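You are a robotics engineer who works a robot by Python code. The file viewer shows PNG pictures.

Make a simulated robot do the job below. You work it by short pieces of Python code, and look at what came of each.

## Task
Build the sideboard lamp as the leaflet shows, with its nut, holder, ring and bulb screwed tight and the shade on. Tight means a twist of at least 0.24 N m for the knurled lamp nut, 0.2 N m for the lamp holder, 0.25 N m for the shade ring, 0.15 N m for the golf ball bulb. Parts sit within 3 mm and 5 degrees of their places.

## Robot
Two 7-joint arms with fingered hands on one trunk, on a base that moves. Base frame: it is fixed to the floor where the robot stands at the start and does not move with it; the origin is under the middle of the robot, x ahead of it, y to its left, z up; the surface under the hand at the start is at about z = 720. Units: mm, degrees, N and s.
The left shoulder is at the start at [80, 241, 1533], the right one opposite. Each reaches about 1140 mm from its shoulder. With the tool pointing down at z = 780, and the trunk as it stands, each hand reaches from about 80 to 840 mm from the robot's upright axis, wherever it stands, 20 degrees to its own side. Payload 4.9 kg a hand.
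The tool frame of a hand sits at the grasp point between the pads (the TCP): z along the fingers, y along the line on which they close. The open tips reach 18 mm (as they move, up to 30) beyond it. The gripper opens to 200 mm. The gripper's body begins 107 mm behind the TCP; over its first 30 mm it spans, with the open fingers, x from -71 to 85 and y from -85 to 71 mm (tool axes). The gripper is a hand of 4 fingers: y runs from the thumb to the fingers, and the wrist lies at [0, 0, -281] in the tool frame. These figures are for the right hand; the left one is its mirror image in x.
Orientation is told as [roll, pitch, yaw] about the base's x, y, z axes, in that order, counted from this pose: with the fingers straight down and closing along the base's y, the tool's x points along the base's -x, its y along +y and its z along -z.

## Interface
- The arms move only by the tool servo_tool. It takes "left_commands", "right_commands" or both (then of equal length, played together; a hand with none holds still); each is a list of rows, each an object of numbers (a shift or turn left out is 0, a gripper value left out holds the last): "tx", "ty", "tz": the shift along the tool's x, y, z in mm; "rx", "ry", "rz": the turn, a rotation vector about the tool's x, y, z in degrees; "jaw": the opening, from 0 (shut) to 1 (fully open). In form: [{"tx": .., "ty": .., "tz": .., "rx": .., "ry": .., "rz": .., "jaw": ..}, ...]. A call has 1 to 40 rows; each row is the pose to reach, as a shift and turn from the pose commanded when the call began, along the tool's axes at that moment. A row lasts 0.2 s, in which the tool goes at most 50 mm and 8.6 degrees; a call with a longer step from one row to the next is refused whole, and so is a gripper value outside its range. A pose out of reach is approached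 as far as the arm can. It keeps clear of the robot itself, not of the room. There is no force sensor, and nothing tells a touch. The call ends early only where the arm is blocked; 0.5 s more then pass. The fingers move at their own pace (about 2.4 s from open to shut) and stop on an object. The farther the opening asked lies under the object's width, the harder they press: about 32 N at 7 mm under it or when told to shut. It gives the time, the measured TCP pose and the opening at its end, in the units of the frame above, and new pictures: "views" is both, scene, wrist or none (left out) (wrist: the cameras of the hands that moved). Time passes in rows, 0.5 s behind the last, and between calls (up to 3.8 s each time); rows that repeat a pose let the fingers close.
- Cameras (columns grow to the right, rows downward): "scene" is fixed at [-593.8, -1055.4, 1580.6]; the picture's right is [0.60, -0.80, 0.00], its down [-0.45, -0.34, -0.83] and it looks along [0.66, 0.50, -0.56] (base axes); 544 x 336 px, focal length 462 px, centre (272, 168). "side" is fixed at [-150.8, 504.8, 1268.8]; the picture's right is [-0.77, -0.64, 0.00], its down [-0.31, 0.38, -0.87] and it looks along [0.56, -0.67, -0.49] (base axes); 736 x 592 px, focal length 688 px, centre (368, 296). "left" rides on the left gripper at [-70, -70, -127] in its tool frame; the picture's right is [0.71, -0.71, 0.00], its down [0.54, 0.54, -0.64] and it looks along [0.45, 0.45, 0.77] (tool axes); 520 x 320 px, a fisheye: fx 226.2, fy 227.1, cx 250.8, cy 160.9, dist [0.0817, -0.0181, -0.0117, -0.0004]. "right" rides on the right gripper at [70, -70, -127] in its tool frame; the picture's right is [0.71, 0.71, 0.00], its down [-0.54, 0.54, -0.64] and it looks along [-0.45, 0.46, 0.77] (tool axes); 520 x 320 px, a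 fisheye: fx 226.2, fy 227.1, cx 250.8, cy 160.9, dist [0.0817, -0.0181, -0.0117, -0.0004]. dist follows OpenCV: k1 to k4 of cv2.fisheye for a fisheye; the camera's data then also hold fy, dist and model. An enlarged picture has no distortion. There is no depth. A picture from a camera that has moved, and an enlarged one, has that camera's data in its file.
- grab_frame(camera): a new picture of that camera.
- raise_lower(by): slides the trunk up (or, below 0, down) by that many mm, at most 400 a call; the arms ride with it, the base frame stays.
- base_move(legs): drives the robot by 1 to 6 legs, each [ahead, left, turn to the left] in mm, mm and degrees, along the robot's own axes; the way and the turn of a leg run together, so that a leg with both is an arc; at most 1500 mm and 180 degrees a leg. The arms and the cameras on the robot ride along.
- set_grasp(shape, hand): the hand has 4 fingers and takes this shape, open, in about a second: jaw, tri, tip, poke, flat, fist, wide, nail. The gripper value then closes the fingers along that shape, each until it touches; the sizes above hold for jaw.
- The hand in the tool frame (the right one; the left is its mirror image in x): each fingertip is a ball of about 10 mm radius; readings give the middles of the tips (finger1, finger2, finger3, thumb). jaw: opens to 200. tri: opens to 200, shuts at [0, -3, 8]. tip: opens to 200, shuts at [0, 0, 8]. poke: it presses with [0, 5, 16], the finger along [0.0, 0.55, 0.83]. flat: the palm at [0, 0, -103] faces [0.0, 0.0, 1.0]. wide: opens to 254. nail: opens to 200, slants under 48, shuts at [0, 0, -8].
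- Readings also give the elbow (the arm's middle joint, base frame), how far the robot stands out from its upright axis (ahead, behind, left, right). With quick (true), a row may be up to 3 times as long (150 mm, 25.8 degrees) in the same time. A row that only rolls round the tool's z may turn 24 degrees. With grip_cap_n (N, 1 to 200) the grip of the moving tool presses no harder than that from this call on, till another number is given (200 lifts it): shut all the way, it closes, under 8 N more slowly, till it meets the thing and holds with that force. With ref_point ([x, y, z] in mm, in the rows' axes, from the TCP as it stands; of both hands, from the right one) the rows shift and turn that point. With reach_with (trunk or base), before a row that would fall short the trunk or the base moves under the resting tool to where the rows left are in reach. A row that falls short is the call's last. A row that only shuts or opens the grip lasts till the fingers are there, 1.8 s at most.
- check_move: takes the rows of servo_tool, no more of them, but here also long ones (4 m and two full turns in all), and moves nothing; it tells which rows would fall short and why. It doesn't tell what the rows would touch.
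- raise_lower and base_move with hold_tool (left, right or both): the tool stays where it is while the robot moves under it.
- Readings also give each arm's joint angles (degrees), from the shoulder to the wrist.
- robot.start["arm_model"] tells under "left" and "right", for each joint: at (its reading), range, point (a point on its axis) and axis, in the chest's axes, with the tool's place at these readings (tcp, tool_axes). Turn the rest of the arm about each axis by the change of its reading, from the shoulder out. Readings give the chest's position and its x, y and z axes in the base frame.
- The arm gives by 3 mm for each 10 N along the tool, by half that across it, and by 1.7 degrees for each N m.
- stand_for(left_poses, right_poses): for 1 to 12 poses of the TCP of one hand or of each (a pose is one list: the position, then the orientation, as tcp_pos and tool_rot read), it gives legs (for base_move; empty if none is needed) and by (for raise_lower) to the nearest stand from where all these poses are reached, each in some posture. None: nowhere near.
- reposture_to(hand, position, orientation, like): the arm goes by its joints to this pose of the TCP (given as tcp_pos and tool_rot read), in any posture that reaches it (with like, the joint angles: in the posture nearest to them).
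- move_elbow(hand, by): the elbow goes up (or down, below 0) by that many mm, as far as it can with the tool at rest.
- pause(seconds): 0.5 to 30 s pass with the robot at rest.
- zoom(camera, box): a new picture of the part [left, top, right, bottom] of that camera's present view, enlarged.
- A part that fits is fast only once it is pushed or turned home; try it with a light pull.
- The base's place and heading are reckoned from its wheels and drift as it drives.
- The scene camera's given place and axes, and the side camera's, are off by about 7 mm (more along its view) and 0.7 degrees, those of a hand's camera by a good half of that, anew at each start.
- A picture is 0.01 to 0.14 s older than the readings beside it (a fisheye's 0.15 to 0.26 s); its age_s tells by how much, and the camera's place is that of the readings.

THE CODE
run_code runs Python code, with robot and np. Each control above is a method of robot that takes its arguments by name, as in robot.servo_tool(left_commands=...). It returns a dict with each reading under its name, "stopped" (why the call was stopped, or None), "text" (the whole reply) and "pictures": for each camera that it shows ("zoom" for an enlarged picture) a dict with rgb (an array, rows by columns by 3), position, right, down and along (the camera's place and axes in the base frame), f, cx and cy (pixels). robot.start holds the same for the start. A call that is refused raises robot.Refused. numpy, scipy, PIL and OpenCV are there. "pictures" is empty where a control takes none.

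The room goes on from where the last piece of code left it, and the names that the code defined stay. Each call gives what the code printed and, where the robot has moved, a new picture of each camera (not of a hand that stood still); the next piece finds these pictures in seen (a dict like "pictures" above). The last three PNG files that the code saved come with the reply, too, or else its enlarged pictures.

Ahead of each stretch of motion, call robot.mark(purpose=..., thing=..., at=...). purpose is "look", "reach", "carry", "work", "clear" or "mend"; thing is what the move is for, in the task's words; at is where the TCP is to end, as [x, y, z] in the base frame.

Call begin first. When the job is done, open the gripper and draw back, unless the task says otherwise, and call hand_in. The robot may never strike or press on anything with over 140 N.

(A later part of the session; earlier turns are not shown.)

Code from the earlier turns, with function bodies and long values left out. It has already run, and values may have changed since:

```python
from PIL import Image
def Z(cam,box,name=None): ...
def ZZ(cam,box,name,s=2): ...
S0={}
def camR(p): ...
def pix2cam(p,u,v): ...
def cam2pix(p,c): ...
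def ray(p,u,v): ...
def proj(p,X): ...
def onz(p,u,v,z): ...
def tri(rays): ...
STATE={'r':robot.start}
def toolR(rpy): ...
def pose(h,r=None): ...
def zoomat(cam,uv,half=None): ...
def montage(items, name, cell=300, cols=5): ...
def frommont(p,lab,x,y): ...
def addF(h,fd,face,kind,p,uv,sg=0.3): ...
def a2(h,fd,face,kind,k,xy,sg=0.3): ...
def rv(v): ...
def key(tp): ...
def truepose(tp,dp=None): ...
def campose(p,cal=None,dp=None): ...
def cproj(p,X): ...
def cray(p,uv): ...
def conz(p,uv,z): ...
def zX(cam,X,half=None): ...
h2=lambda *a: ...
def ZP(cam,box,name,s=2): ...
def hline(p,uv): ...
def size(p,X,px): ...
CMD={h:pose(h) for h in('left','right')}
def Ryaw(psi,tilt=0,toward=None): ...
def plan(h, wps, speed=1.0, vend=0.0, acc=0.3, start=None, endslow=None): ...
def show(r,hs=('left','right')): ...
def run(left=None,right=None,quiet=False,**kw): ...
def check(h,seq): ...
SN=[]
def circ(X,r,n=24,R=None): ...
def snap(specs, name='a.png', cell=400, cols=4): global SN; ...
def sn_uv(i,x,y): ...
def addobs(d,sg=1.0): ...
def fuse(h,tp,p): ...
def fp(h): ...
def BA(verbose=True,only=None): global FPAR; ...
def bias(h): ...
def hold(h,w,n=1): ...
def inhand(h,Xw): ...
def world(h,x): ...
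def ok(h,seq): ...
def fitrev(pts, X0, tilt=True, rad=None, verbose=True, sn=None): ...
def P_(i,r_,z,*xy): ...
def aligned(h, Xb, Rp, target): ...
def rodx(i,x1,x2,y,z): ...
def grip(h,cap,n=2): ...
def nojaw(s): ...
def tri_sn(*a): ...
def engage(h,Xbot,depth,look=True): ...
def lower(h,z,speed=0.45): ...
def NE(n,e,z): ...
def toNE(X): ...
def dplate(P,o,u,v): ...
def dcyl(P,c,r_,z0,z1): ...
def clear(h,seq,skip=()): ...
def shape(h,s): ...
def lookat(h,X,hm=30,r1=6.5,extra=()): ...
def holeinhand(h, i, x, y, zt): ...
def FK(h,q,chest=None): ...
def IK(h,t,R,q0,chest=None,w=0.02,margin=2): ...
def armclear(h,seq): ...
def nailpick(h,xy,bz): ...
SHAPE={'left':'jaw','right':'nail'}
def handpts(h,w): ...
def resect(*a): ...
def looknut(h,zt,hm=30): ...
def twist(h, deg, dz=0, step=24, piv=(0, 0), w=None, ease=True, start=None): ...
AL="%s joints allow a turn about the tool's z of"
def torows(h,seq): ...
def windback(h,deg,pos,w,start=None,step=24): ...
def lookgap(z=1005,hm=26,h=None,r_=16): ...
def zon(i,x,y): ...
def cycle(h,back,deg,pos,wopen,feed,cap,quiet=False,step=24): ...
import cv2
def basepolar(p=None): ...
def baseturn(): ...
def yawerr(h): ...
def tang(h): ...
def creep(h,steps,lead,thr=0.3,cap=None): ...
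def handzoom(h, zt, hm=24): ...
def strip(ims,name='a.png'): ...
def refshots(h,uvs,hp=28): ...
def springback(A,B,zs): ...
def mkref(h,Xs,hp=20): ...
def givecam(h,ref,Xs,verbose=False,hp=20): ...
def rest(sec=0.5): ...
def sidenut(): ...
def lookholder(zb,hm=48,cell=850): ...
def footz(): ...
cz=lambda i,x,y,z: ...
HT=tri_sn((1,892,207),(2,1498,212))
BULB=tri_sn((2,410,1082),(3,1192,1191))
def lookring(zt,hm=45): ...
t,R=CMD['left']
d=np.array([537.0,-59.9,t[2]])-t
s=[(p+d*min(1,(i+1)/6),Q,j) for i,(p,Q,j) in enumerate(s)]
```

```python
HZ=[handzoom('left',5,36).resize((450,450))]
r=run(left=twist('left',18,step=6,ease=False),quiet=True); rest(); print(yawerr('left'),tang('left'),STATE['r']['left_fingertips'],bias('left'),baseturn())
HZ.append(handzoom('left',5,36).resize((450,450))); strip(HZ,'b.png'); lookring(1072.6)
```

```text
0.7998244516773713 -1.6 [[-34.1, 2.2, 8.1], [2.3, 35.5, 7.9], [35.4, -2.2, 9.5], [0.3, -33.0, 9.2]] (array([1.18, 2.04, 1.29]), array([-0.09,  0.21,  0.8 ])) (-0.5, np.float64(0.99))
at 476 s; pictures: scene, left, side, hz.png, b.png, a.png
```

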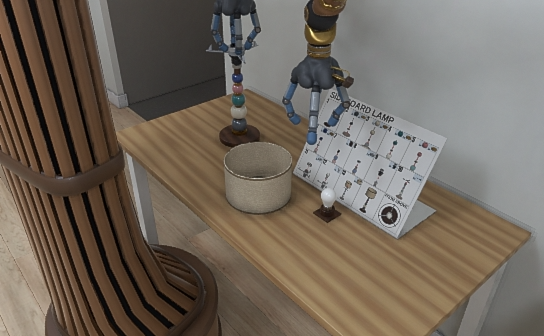

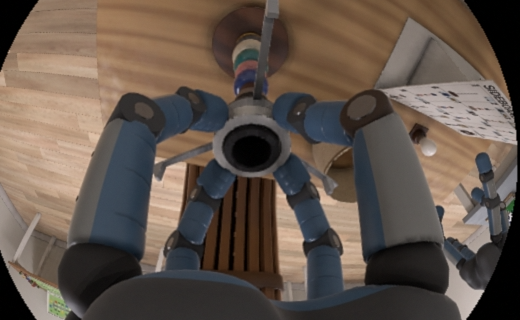

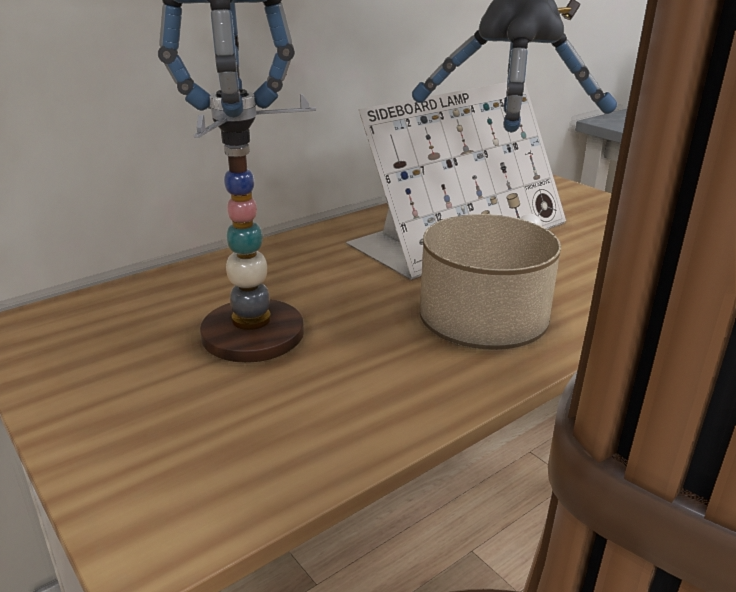

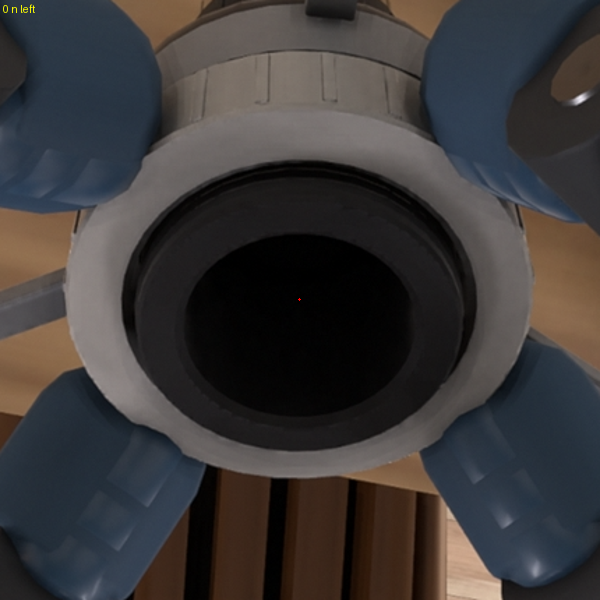

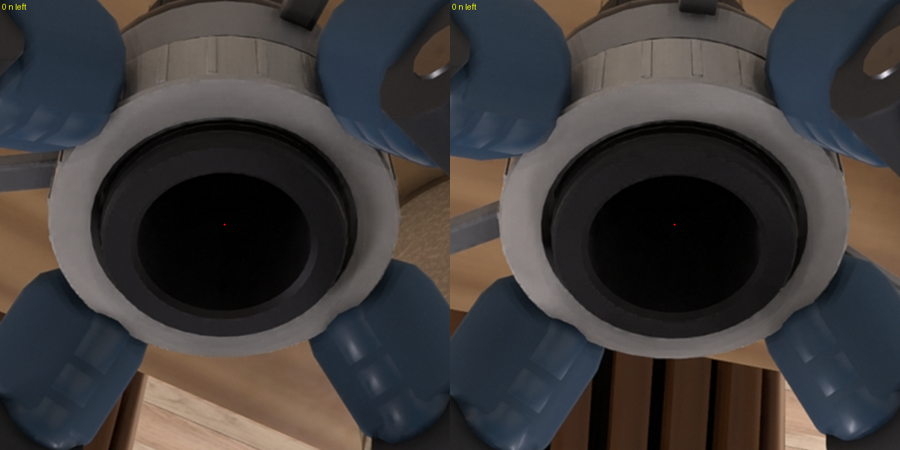

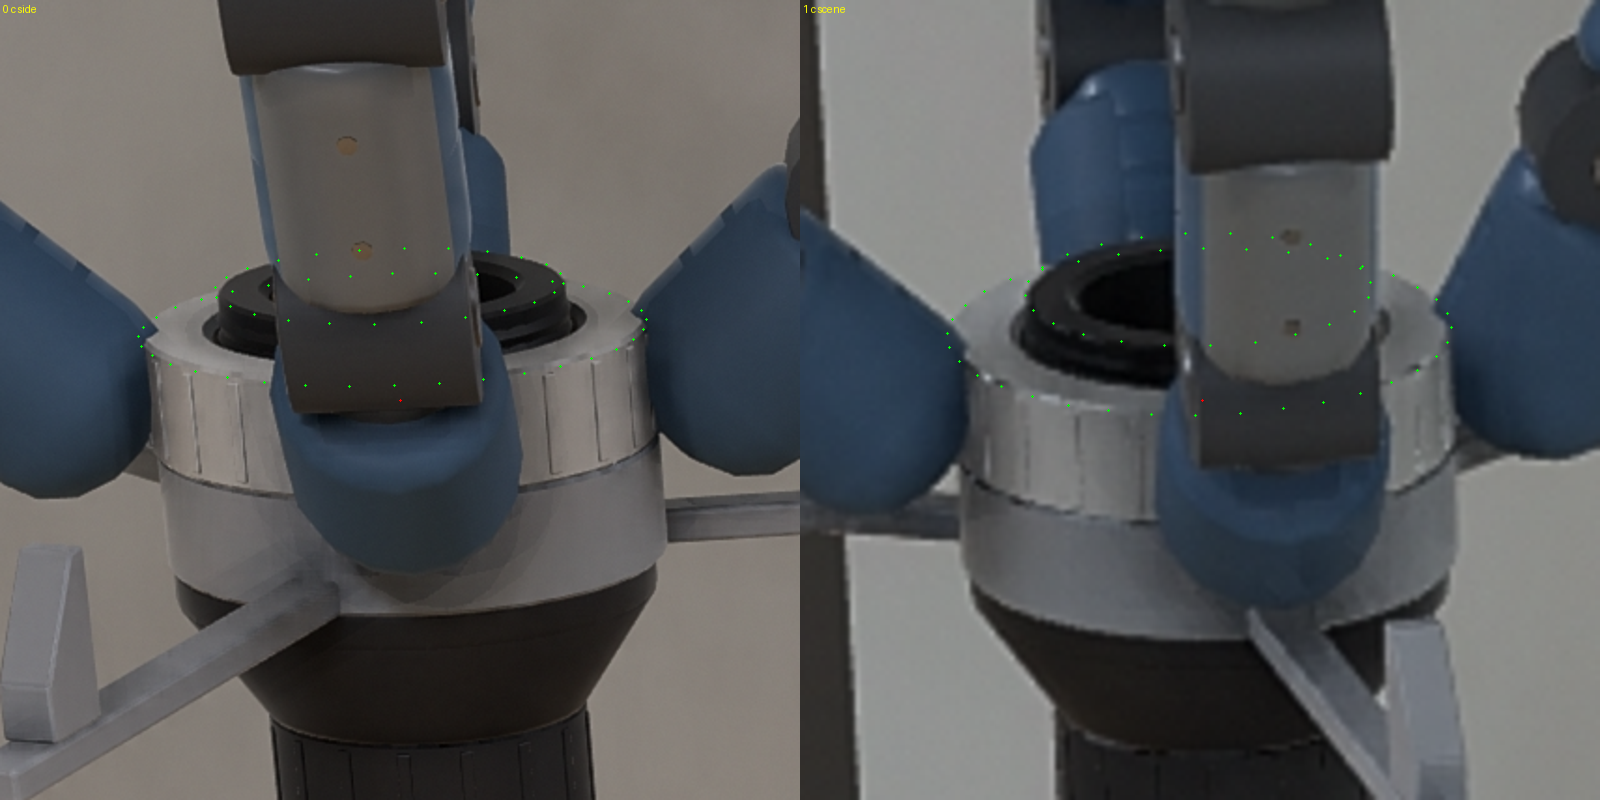

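```python
r=run(left=twist('left',5,step=5,ease=False),quiet=True); rest(); print(yawerr('left'),tang('left'),baseturn())
q=dict(S0['left']); q['tool']=pose('left')
UV=[(228,35),cproj(q,BULB),(440,55),(455,110),(95,60)]; ZS=[746,787,720,850,720]
A=refshots('left',UV,15)
robot.mark(purpose='clear',thing='shade ring',at=[537,-58,1130])
r=run(left=hold('left',68,1),quiet=True); rest(); print(yawerr('left'))
B=refshots('left',UV,15); springback(A,B,ZS)
strip([Image.fromarray(a['rgb']).resize((360,360)) for a in A],'b.png')
```

```text
1.1999951260460593 -1.45 (-0.5, np.float64(0.99))
0.20052293877233457
cc 0.98 [ -1.1 -15.1] [566. -17. 746.]
cc 0.95 [ 41.6 -43.5] [ 353. -556.  787.]
cc 0.96 [ 28.1 -53.9] [ 558. -534.  720.]
cc 0.89 [ 37.7 -46.8] [ 468. -503.  850.]
cc 0.87 [13.8 24.7] [552. 303. 720.]
camera moved [-0.94 -1.    0.06 -0.05  0.23 -1.12] yaw sd 0.01 -> 0.66 Nm
at 479 s; pictures: scene, left, side, base.png, b.png
```

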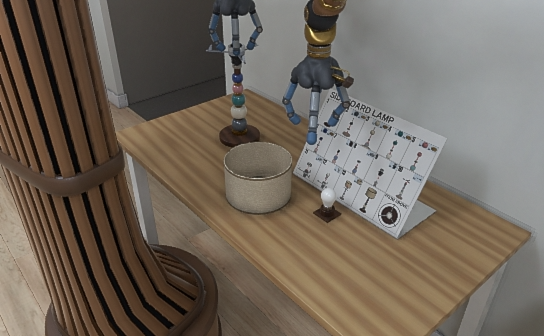

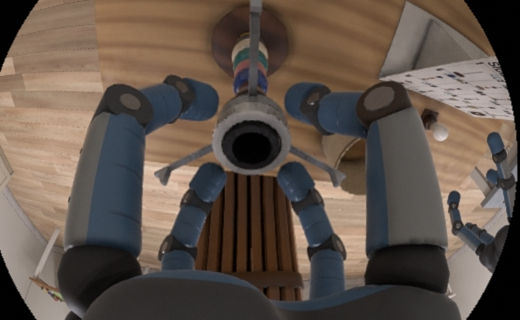

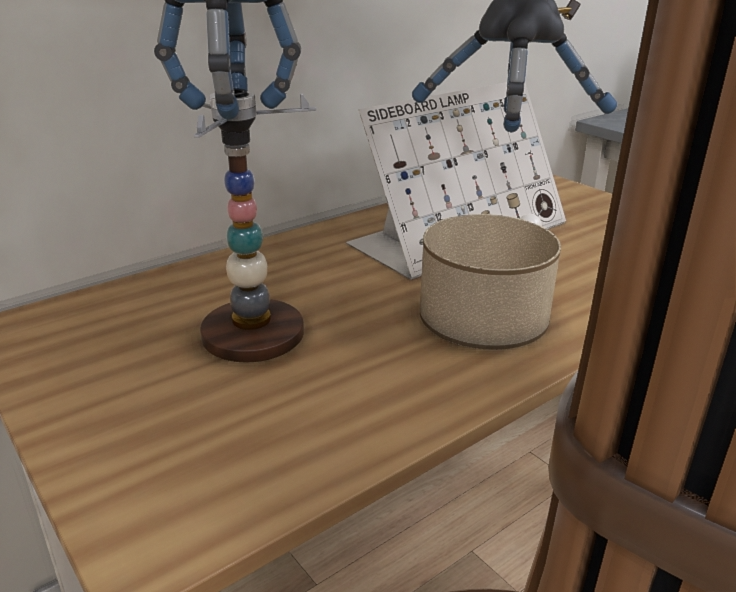

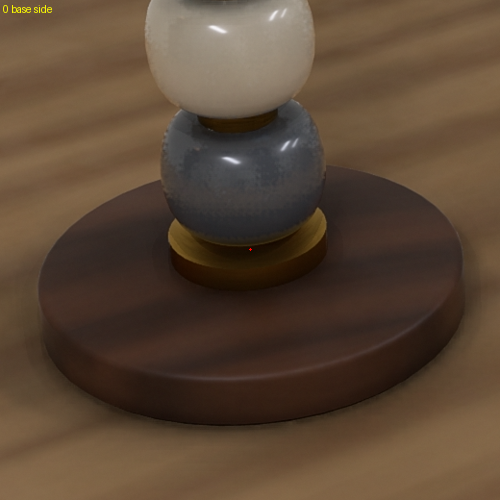

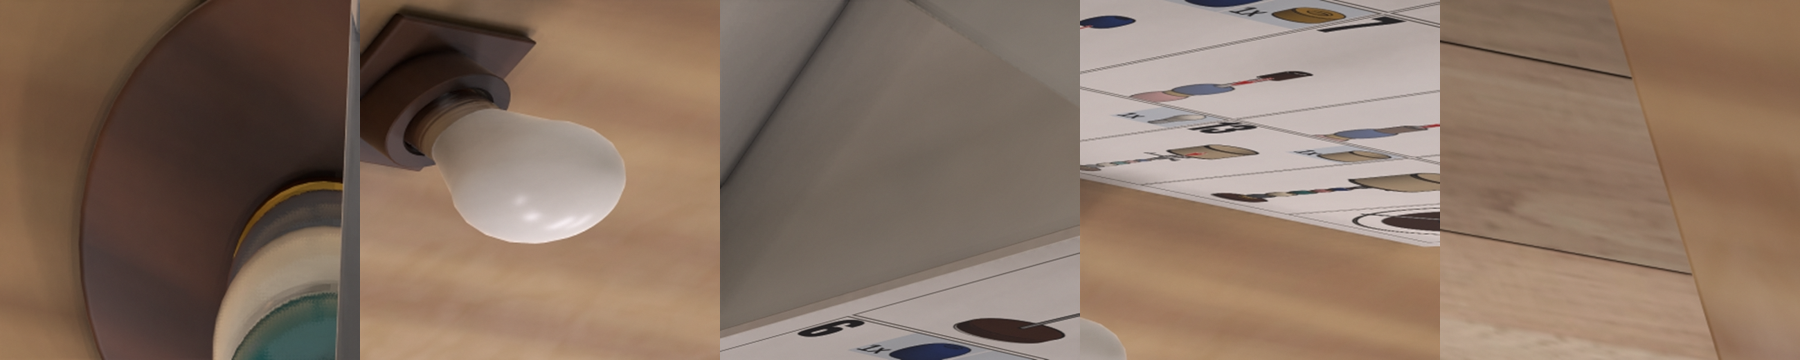

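```python
robot.mark(purpose='reach',thing='golf ball bulb',at=[351.5,-553.7,795])
r=shape('right','jaw'); SHAPE['right']='jaw'
sR=plan('right',[([351,-555.5,900],Ryaw(45),62,50),([351,-555.5,832],Ryaw(45),60)],speed=0.42)
sL=plan('left',[([536.6,-59.8,1135],None,68,25),([430,270,1135],None,68)],speed=0.8)
clear('right',sR); clear('left',sL); print(len(sR),len(sL))
if ok('right',sR) and ok('left',sL):
    r=run(left=sL,right=sR); rest(); print(bias('right'))
    snap([('right','b',BULB,45,[circ(BULB,22.5,36)]),('scene','b',BULB,70),('side','h',HT,30,[circ(HT,19.2,24)]),('scene','h',HT,30,[circ(HT,19.2,24)])],cell=600,cols=2)
```

```text
right tcp [ 370.4 -479.  1004.4] err [0.4 1.  4.4] rot [0.1, -0.1, 29.7] rerr [ 0.14 -0.04 -0.3 ] w 190.2 
   tips [[109.6, -0.1, 8.0], [-0.6, 109.7, 8.1], [-111.0, 0.2, 7.8], [0.2, -109.6, 8.8]] 
   q [86.0, 90.5, -138.9, 123.7, 57.9, -50.6, -70.6] elbow [138.0, -684.9, 1567.6]
t 480.2 chest [6.1, -3.9, 1591.4] stopped None
{'bulb': (10.5, 11, [-40.0, 0.0, 8.0])}
{'rod': (11.7, 0, [0.0, 44.0, 8.0]), 'carrier': (-3.4, 0, [44.0, 0.0, 8.0])}
12 14
left tcp [ 429.2  270.5 1134.6] err [-0.8  0.5 -0.4] rot [-0.4, 0.2, 42.2] rerr [-0.43 -0.12  0.2 ] w 67.2 
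   tips [[-44.8, 0.4, 8.7], [0.4, 43.8, 7.3], [43.0, 0.3, 7.5], [0.7, -43.8, 8.3]] 
   q [55.5, 104.6, -130.9, 137.5, 67.7, -51.7, -143.6] elbow [353.8, 587.3, 1680.2]
right tcp [ 351.7 -553.5  835.7] err [0.7 2.  3.7] rot [-0.2, 0.0, 44.8] rerr [-0.14 -0.14 -0.2 ] w 62.0 
   tips [[37.0, -0.3, 7.2], [0.3, 37.4, 6.6], [-36.6, -0.1, 6.6], [-0.2, -40.7, 8.3]] 
   q [88.4, 74.5, -145.3, 97.3, 55.9, -41.2, -101.7] elbow [115.2, -659.8, 1445.0]
t 483.6 chest [3.7, -1.4, 1594.8] stopped None
(array([0.59, 2.23, 3.51]), array([-0.11, -0.1 , -0.2 ]))
at 484 s; pictures: scene, right, left, side, a.png
```

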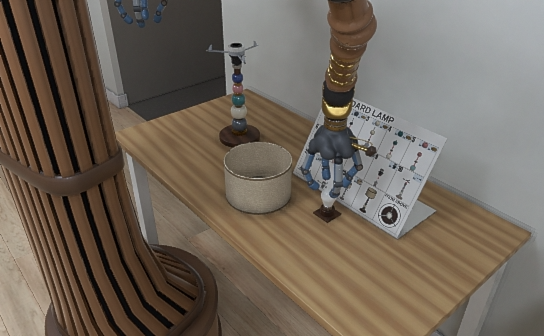

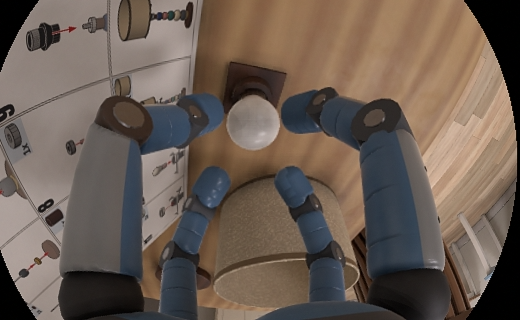

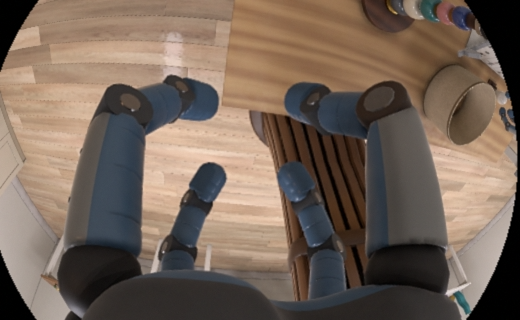

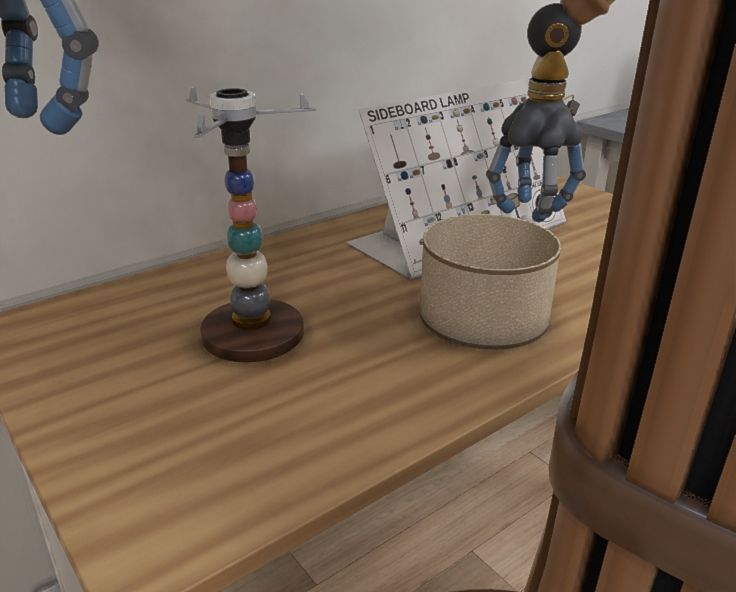

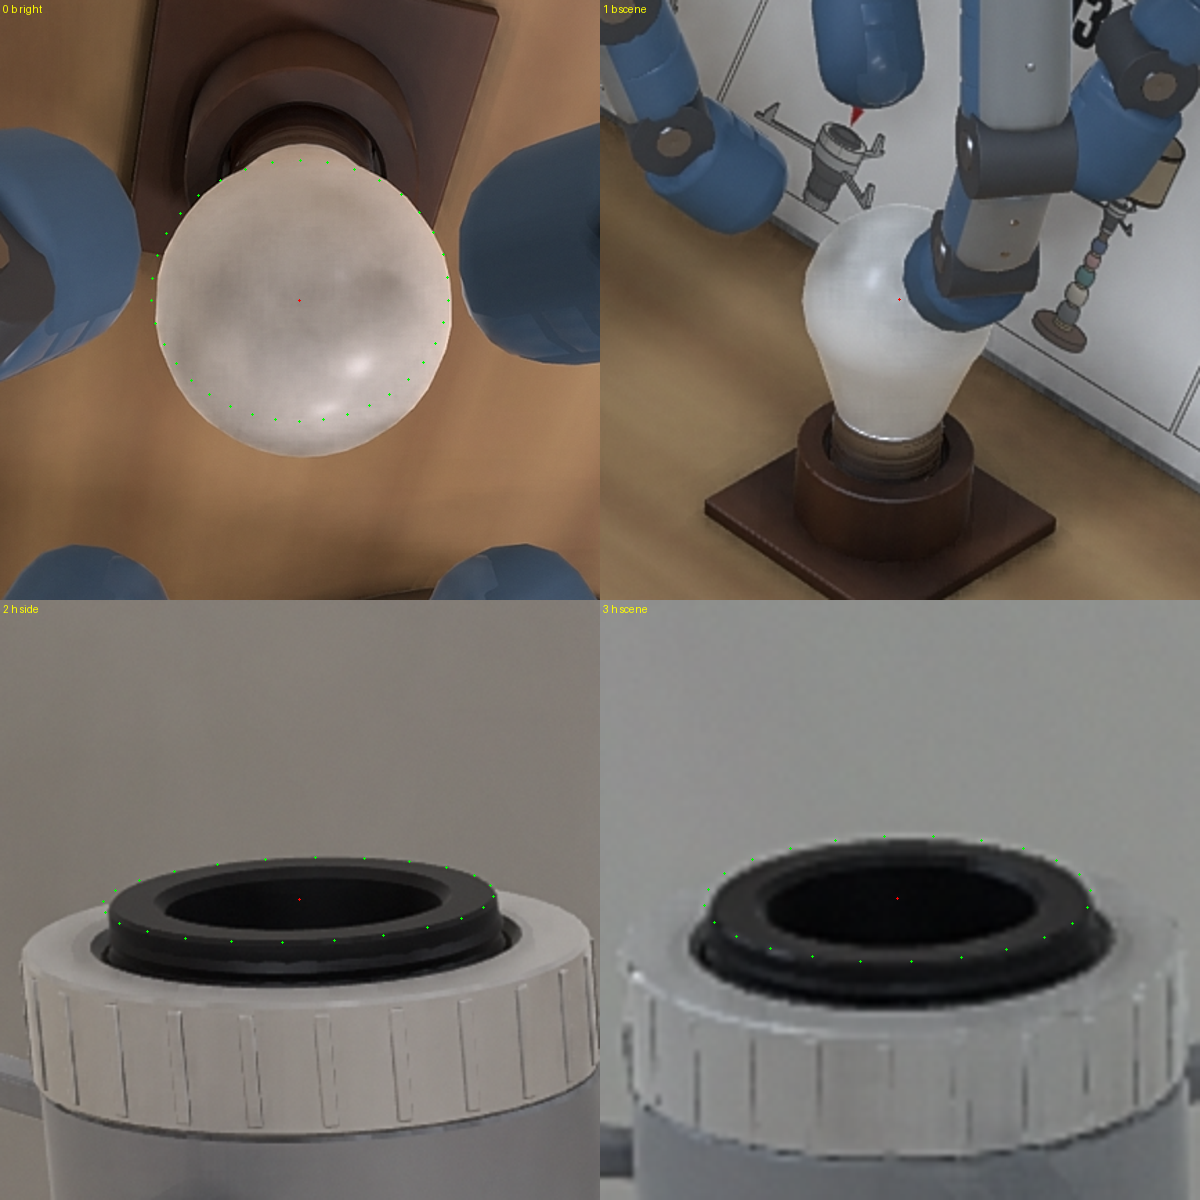

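```python
HT=tri_sn((2,303,898),(3,901,900))
s=plan('right',[([350.8,-555.7,792.3],None,54)],speed=0.35,acc=0.15); t,R,_=s[-1]
r=run(right=s+[(t,R,0)]*6,grip_cap_n=6,quiet=True); print('shut',r['right_grip_width'],r['right_tcp_pos'],r['right_fingertips'])
robot.mark(purpose='carry',thing='golf ball bulb',at=[537,-58,1130])
r=run(right=[(t+[0,0,dz],R,None) for dz in (3,9,17,27,36,42)])
tt,RR=fp('right'); Xq=tt-[0,0,8]
snap([('right','b',Xq,45,[circ(Xq,22.5,36)]),('scene','b',Xq-[0,0,45],75,[np.array([Xq-[0,0,z] for z in range(0,70,5)])])],cell=750,cols=2)
```

```text
tri [ 536.71  -58.03 1077.31] [0.1, 0.1]
shut 41.5 [351.5, -553.6, 793.8] [[30.2, 0.2, 8.1], [0.4, 29.9, 7.7], [-29.3, 0.2, 8.0], [-0.6, -29.9, 7.8]]
right tcp [ 351.8 -555.3  837.2] err [1.  0.4 2.9] rot [-0.2, -0.1, 44.8] rerr [-0.07 -0.21 -0.2 ] w 41.5 
   tips [[30.2, 0.2, 8.1], [0.4, 29.9, 7.7], [-29.3, 0.2, 8.0], [-0.6, -29.9, 7.8]] 
   q [89.7, 74.4, -144.2, 98.3, 55.7, -42.7, -102.8] elbow [107.0, -661.5, 1438.0]
t 488.9 chest [3.6, -1.2, 1591.8] stopped None
at 489 s; pictures: scene, right, side, a.png
```

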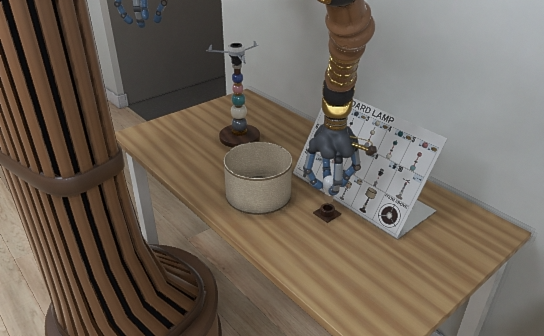

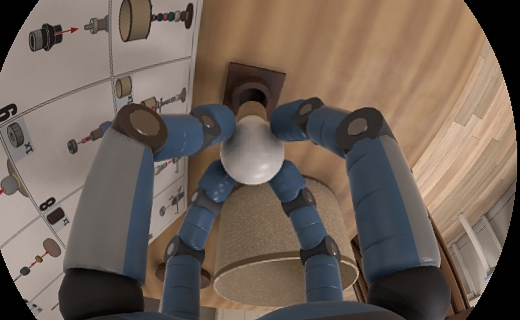

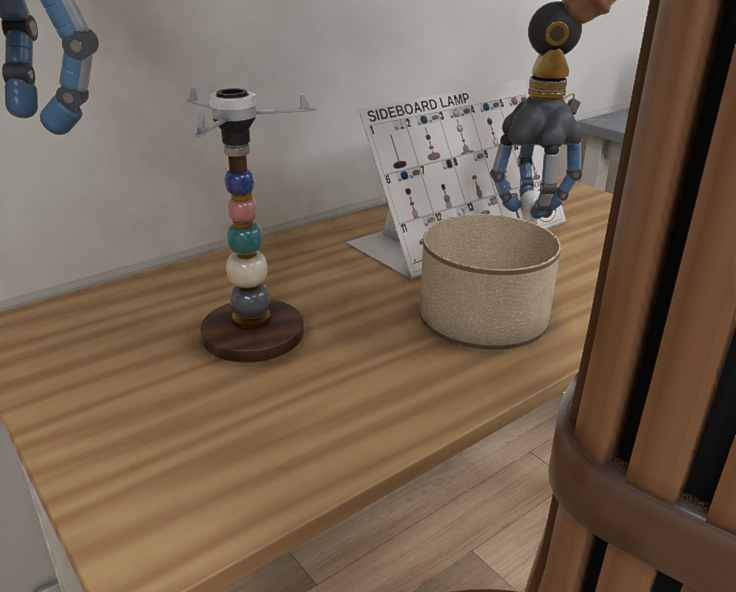

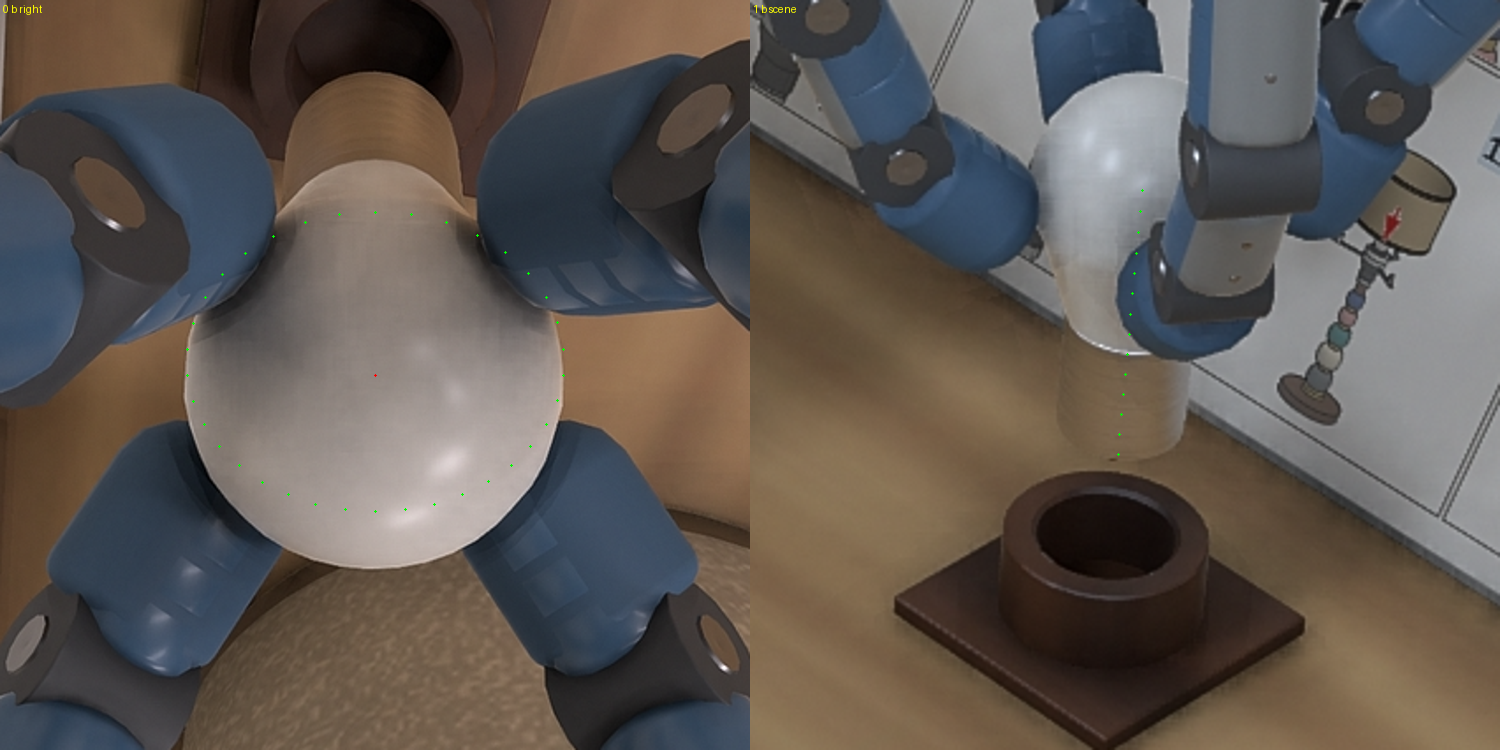

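```python
s=nojaw(plan('right',[([352,-553,1010],Ryaw(70),None,70),([450,-290,1185],Ryaw(120),None,110),([536.9,-59.9,1182],Ryaw(146),None,20),([536.9,-59.9,1152],Ryaw(146),None)],speed=0.8,acc=0.15))
clear('right',s); print(len(s),min(t[2]-72 for t,_,_ in s if np.linalg.norm(t[:2]-HT[:2])<130),min(t[2]-72 for t,_,_ in s if np.linalg.norm(t[:2]-[303,-334])<125))
def lookbulb(zc,hm=55):
    X=np.r_[HT[:2],zc]; ov=[np.array([X-[0,0,z] for z in range(-25,70,5)]),circ(HT,13.5,24)]
    snap([('side','b',X-[0,0,30],hm,ov),('scene','b',X-[0,0,30],hm,ov)],cell=850,cols=2)
if ok('right',s):
    r=run(right=s); print(bias('right'),r.get(AL%'right')); lookbulb(1146)
```

```text
{'bulb': (11.0, 0, [10.0, 0.0, 8.0])}
27 1080.0 1039.8475995862366
right tcp [ 536.8  -57.9 1154.2] err [-0.1  2.   2.2] rot [0.0, 0.3, 146.0] rerr [-0.17 -0.25 -0.  ] w 42.0 
   tips [[30.2, 0.2, 8.1], [0.4, 29.9, 7.7], [-29.3, 0.2, 8.0], [-0.7, -29.8, 7.4]] 
   q [29.2, 96.7, -116.5, 118.9, 82.3, -63.5, -145.9] elbow [488.0, -426.0, 1626.8]
t 495.4 chest [6.6, 1.6, 1591.2] stopped None
(array([-0.28,  1.99,  2.57]), array([-0.07, -0.28, -0.01])) [340.0, -20.0]
at 495 s; pictures: scene, right, side, a.png
```

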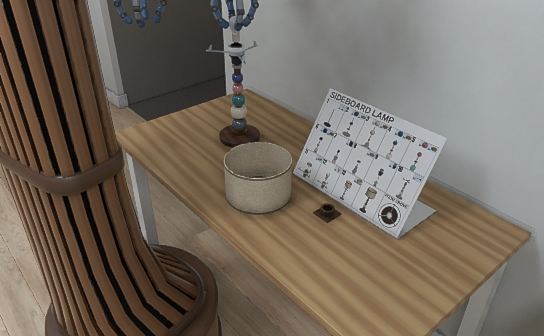

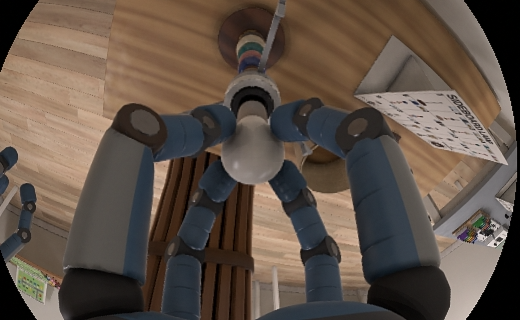

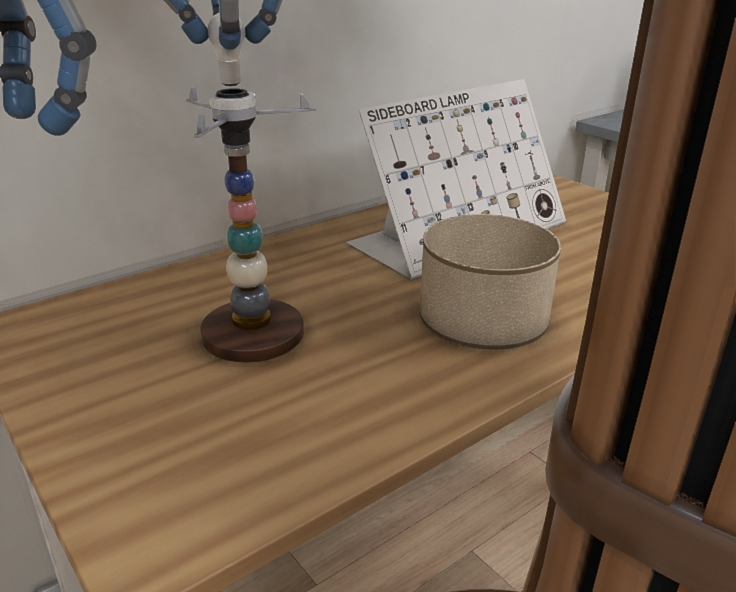

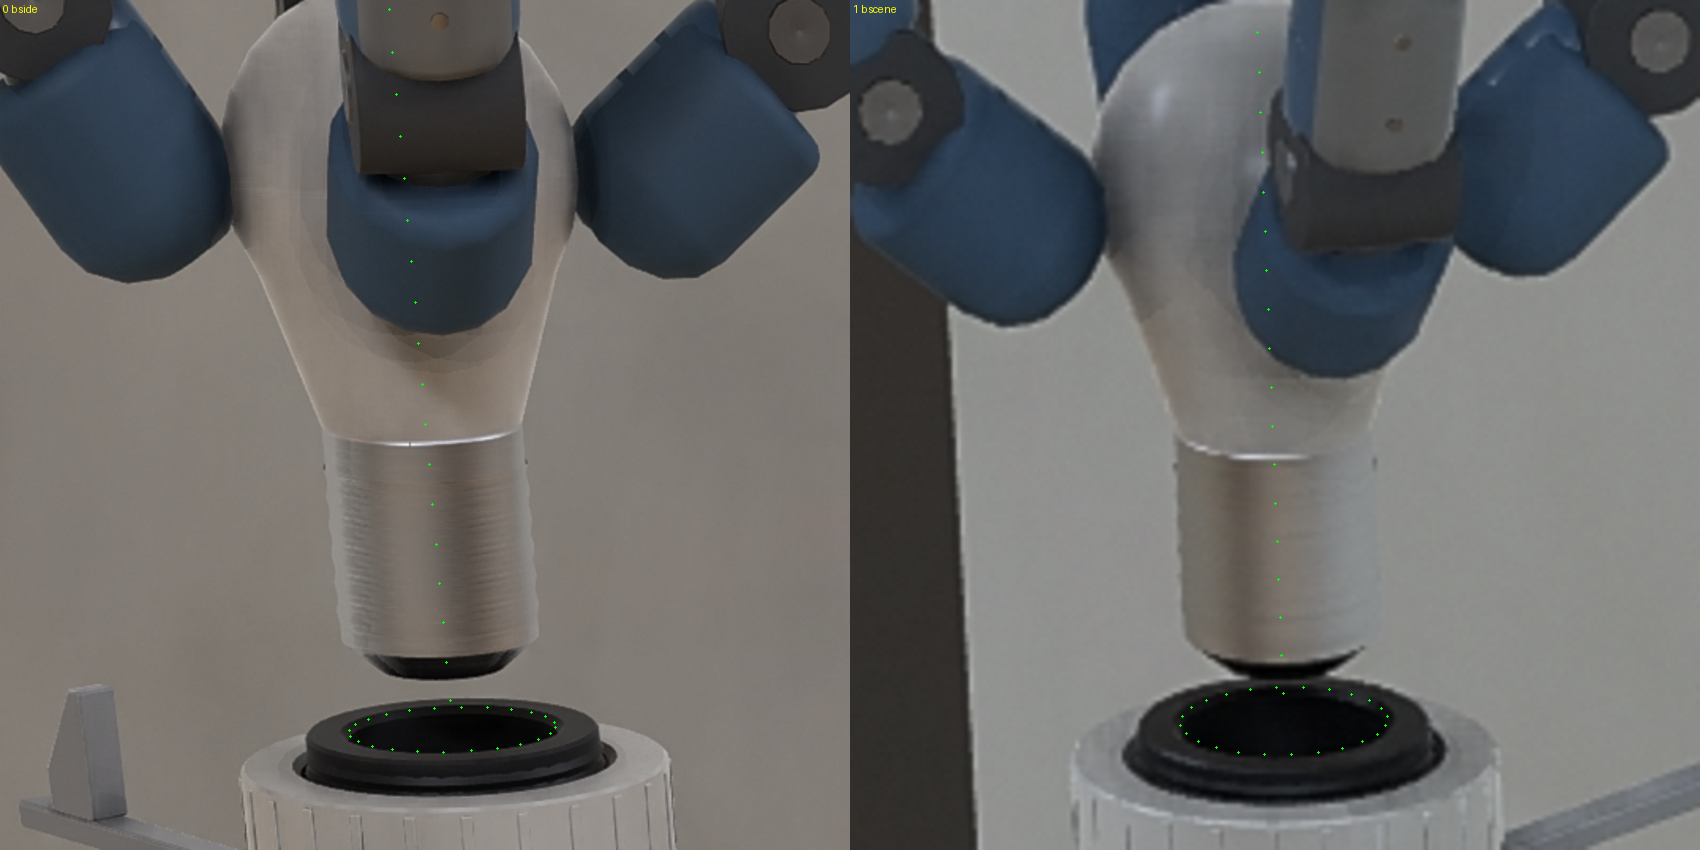

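```python
t,R=CMD['right']; t=t+[-0.4,-0.05,0]
r=run(right=[(t-[0,0,z],R,None) for z in (2,5.5,9,12,15,18,20)]); print(bias('right')); lookbulb(1126)
```

```text
right tcp [ 536.7  -60.1 1134.9] err [ 0.2  -0.15  2.9 ] rot [0.0, 0.3, 146.0] rerr [-0.17 -0.25 -0.  ] w 42.2 
   tips [[30.2, 0.2, 8.1], [0.4, 29.9, 7.7], [-29.3, 0.2, 8.0], [-0.7, -29.8, 7.4]] 
   q [28.7, 95.9, -118.3, 118.3, 80.9, -62.3, -145.4] elbow [492.3, -422.2, 1615.2]
t 497.1 chest [7.5, 1.6, 1587.7] stopped None
(array([-0.59,  1.02,  2.72]), array([-0.05, -0.22,  0.03]))
at 497 s; pictures: scene, right, side, a.png
```

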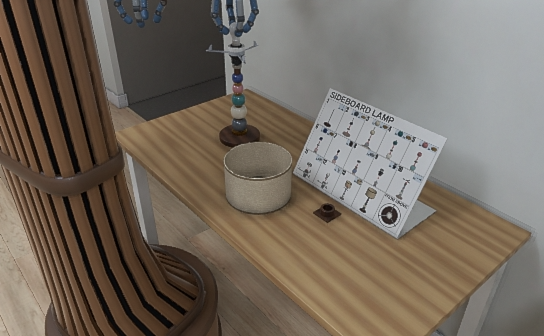

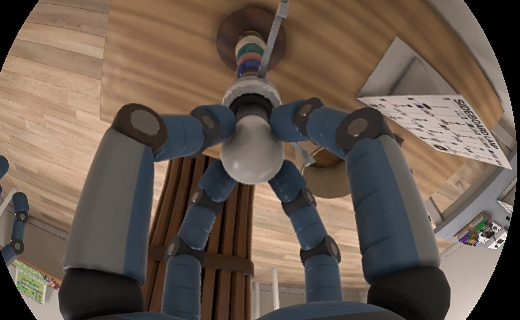

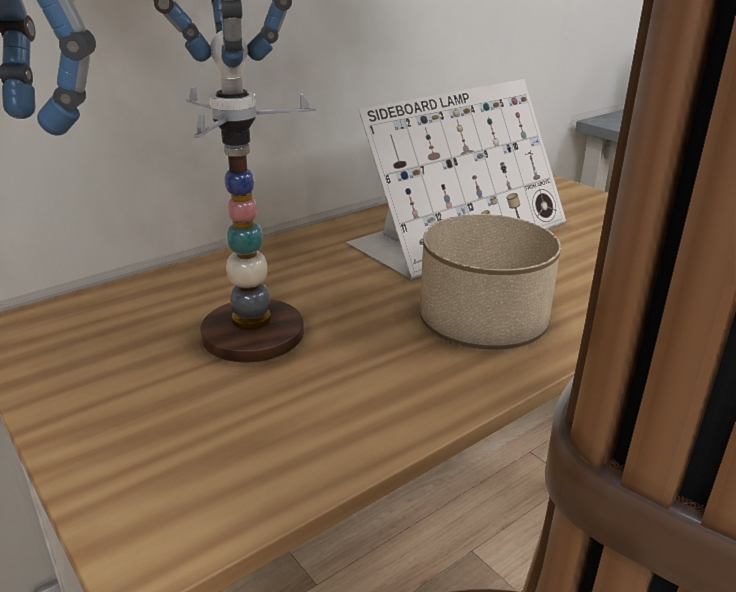

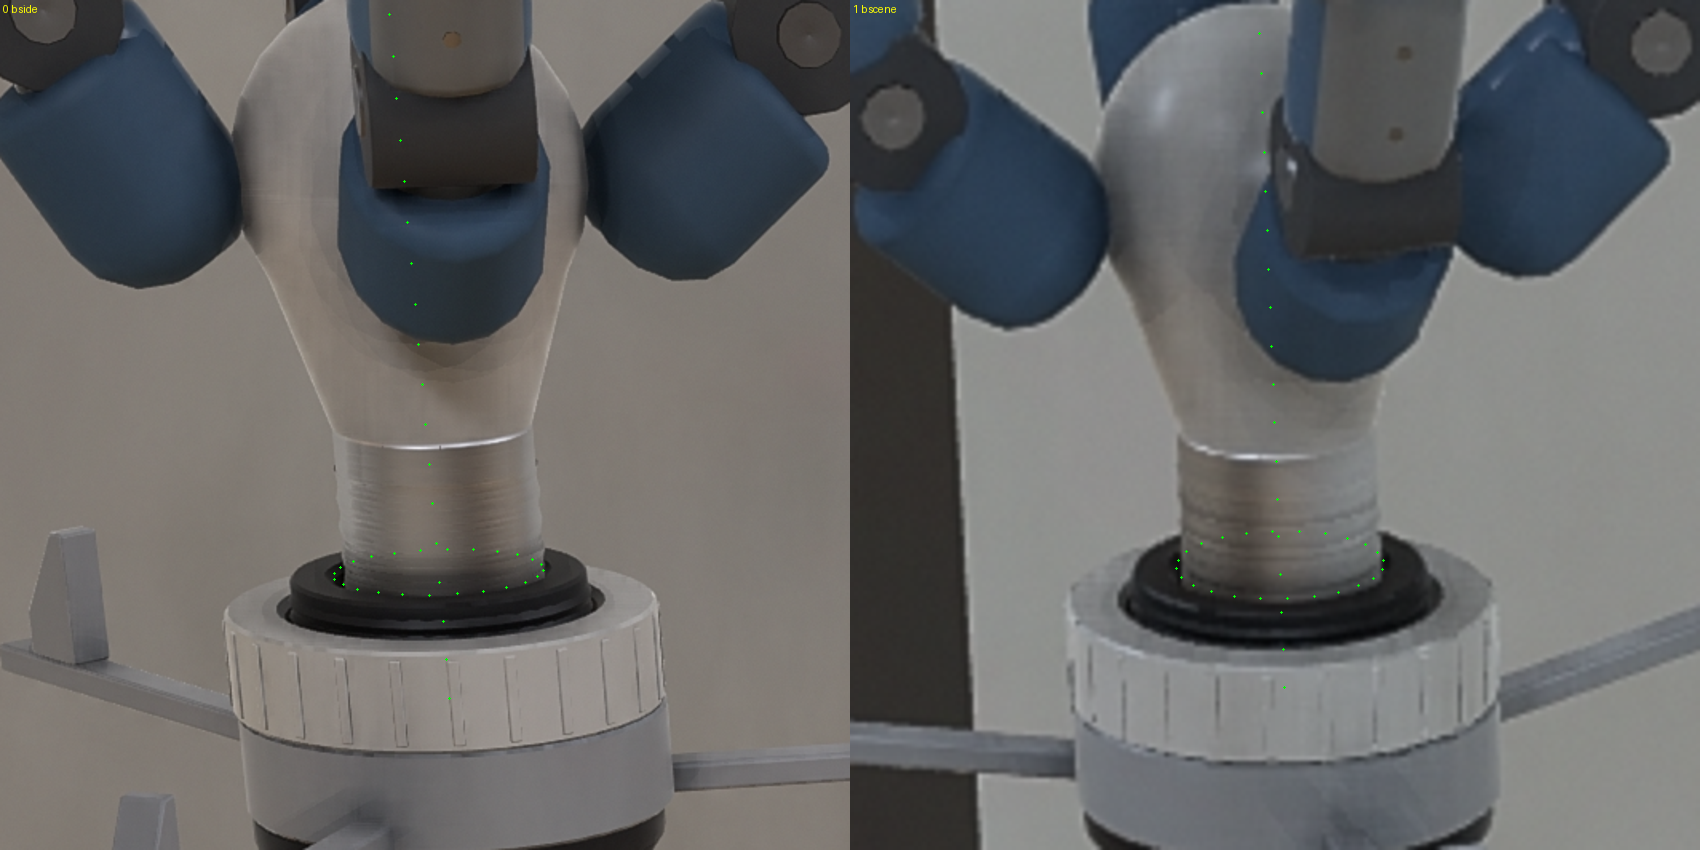

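```python
def collarz():
    X=np.r_[HT[:2],1088]; snap([('side','h',X,22)],name='hz.png',cell=400); p=SN[0][1]
    o=campose(p)[0]; u=np.r_[(o-X)[:2],0]; u/=np.linalg.norm(u); zs=np.arange(1100,1076,-0.05); g=p['rgb'].astype(np.float32)[...,2]; prof=0
    for a in np.arange(-25,26,5):
        v=rv([0,0,a])@u*12.7; uv=np.asarray(cproj(p,np.c_[np.tile(HT[:2]+v[:2],(len(zs),1)),zs])).astype(np.float32)
        prof=prof+cv2.remap(g,uv[None,:,0],uv[None,:,1],cv2.INTER_LINEAR)[0]
    prof=prof/11; hp=prof-np.convolve(np.pad(prof,20,'edge'),np.ones(41)/41,'valid'); return round(float(zs[np.argmax(hp)]),2)
zc=collarz(); print(zc)
t,R=CMD['right']; t=t+[0.45,0.5,0]
r=run(right=[(t-[0,0,z],R,None) for z in (2,4,5.5)],quiet=True); z2=collarz(); print(z2,zc-z2,bias('right')); zc=z2
lookbulb(1120.5)
```

```text
1095.7
1091.15 4.5499999999999545 (array([-0.18,  0.91,  3.46]), array([-0.1 , -0.24, -0.09]))
at 498 s; pictures: scene, right, side, hz.png, a.png
```

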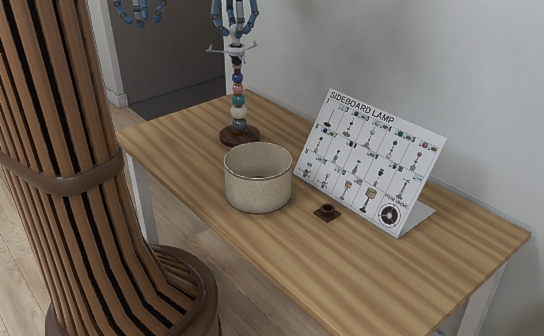

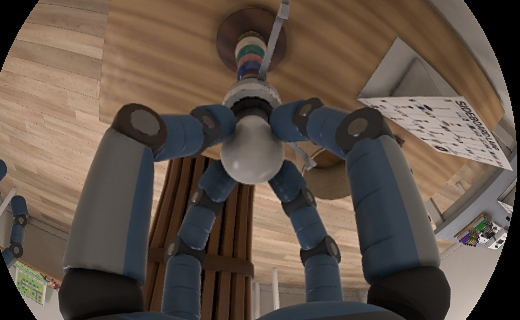

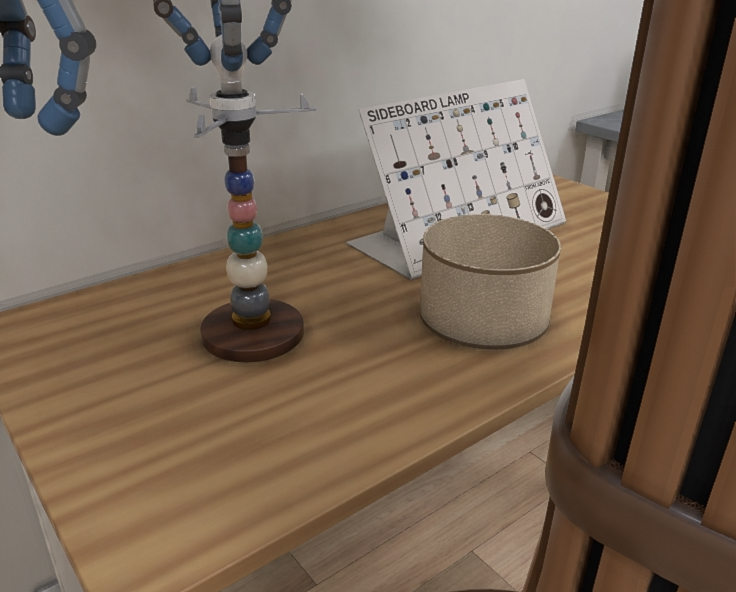

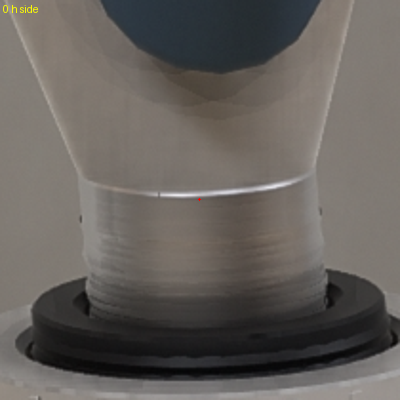

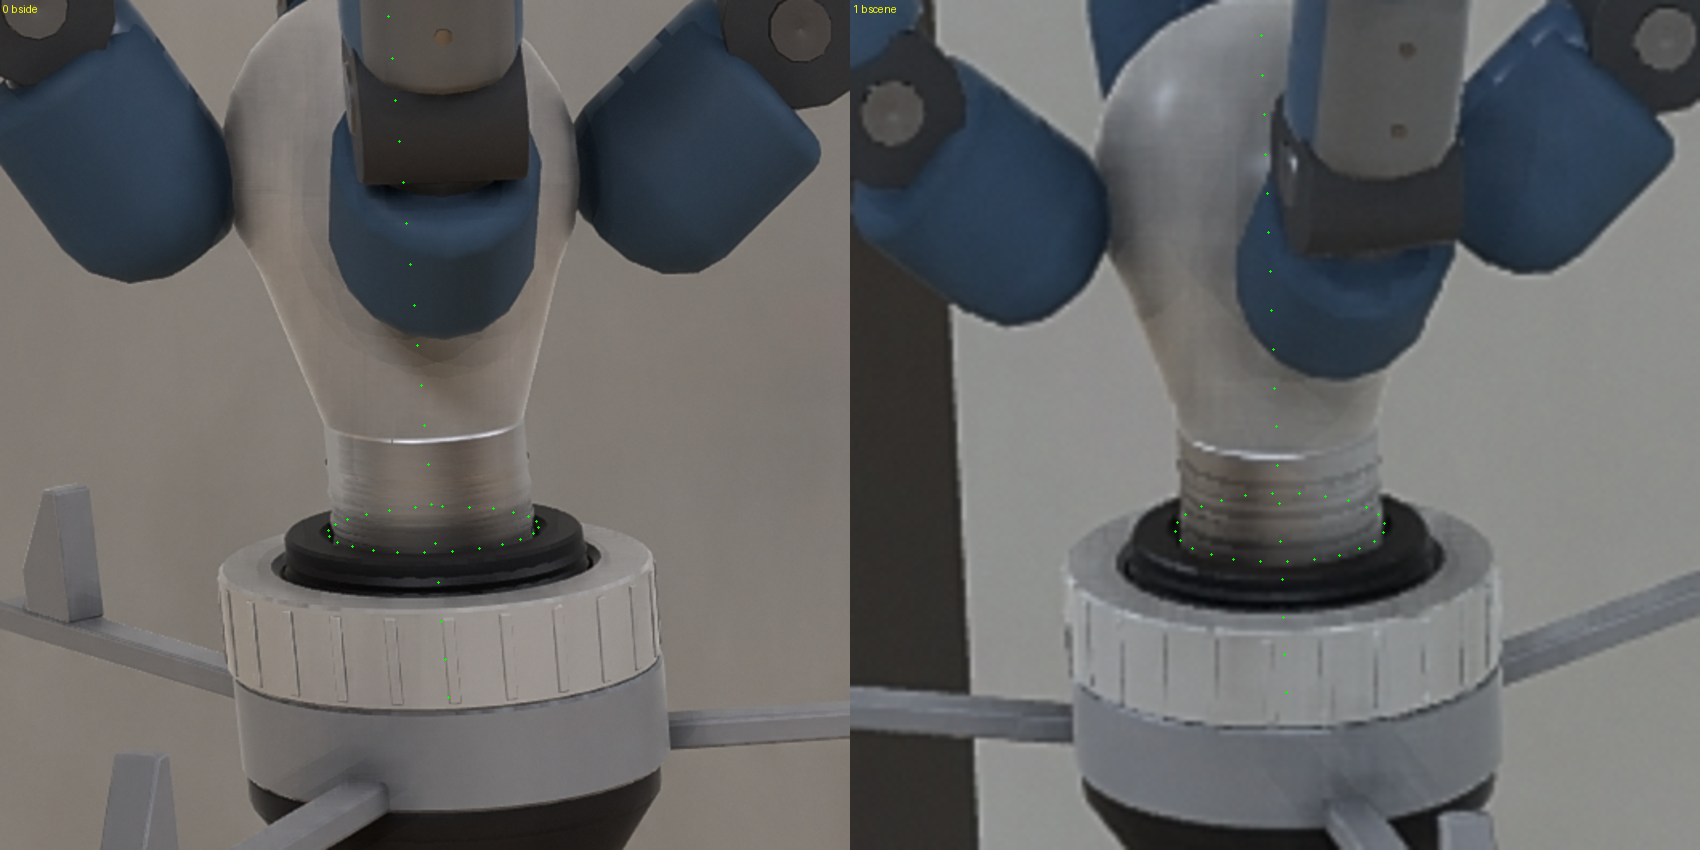

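```python
robot.mark(purpose='work',thing='golf ball bulb',at=[537,-58,1120])
r=run(right=twist('right',160,dz=2.2),quiet=True); z2=collarz(); print(z2,zc-z2,bias('right'),yawerr('right'),tang('right')); a1=zc-z2; zc=z2
lookbulb(1119)
```

```text
1088.15 3.0 (array([-0.4 ,  1.54,  4.21]), array([-0.24,  0.11, -0.11])) -0.09999977153678502 -0.675
at 500 s; pictures: scene, right, side, hz.png, a.png
```

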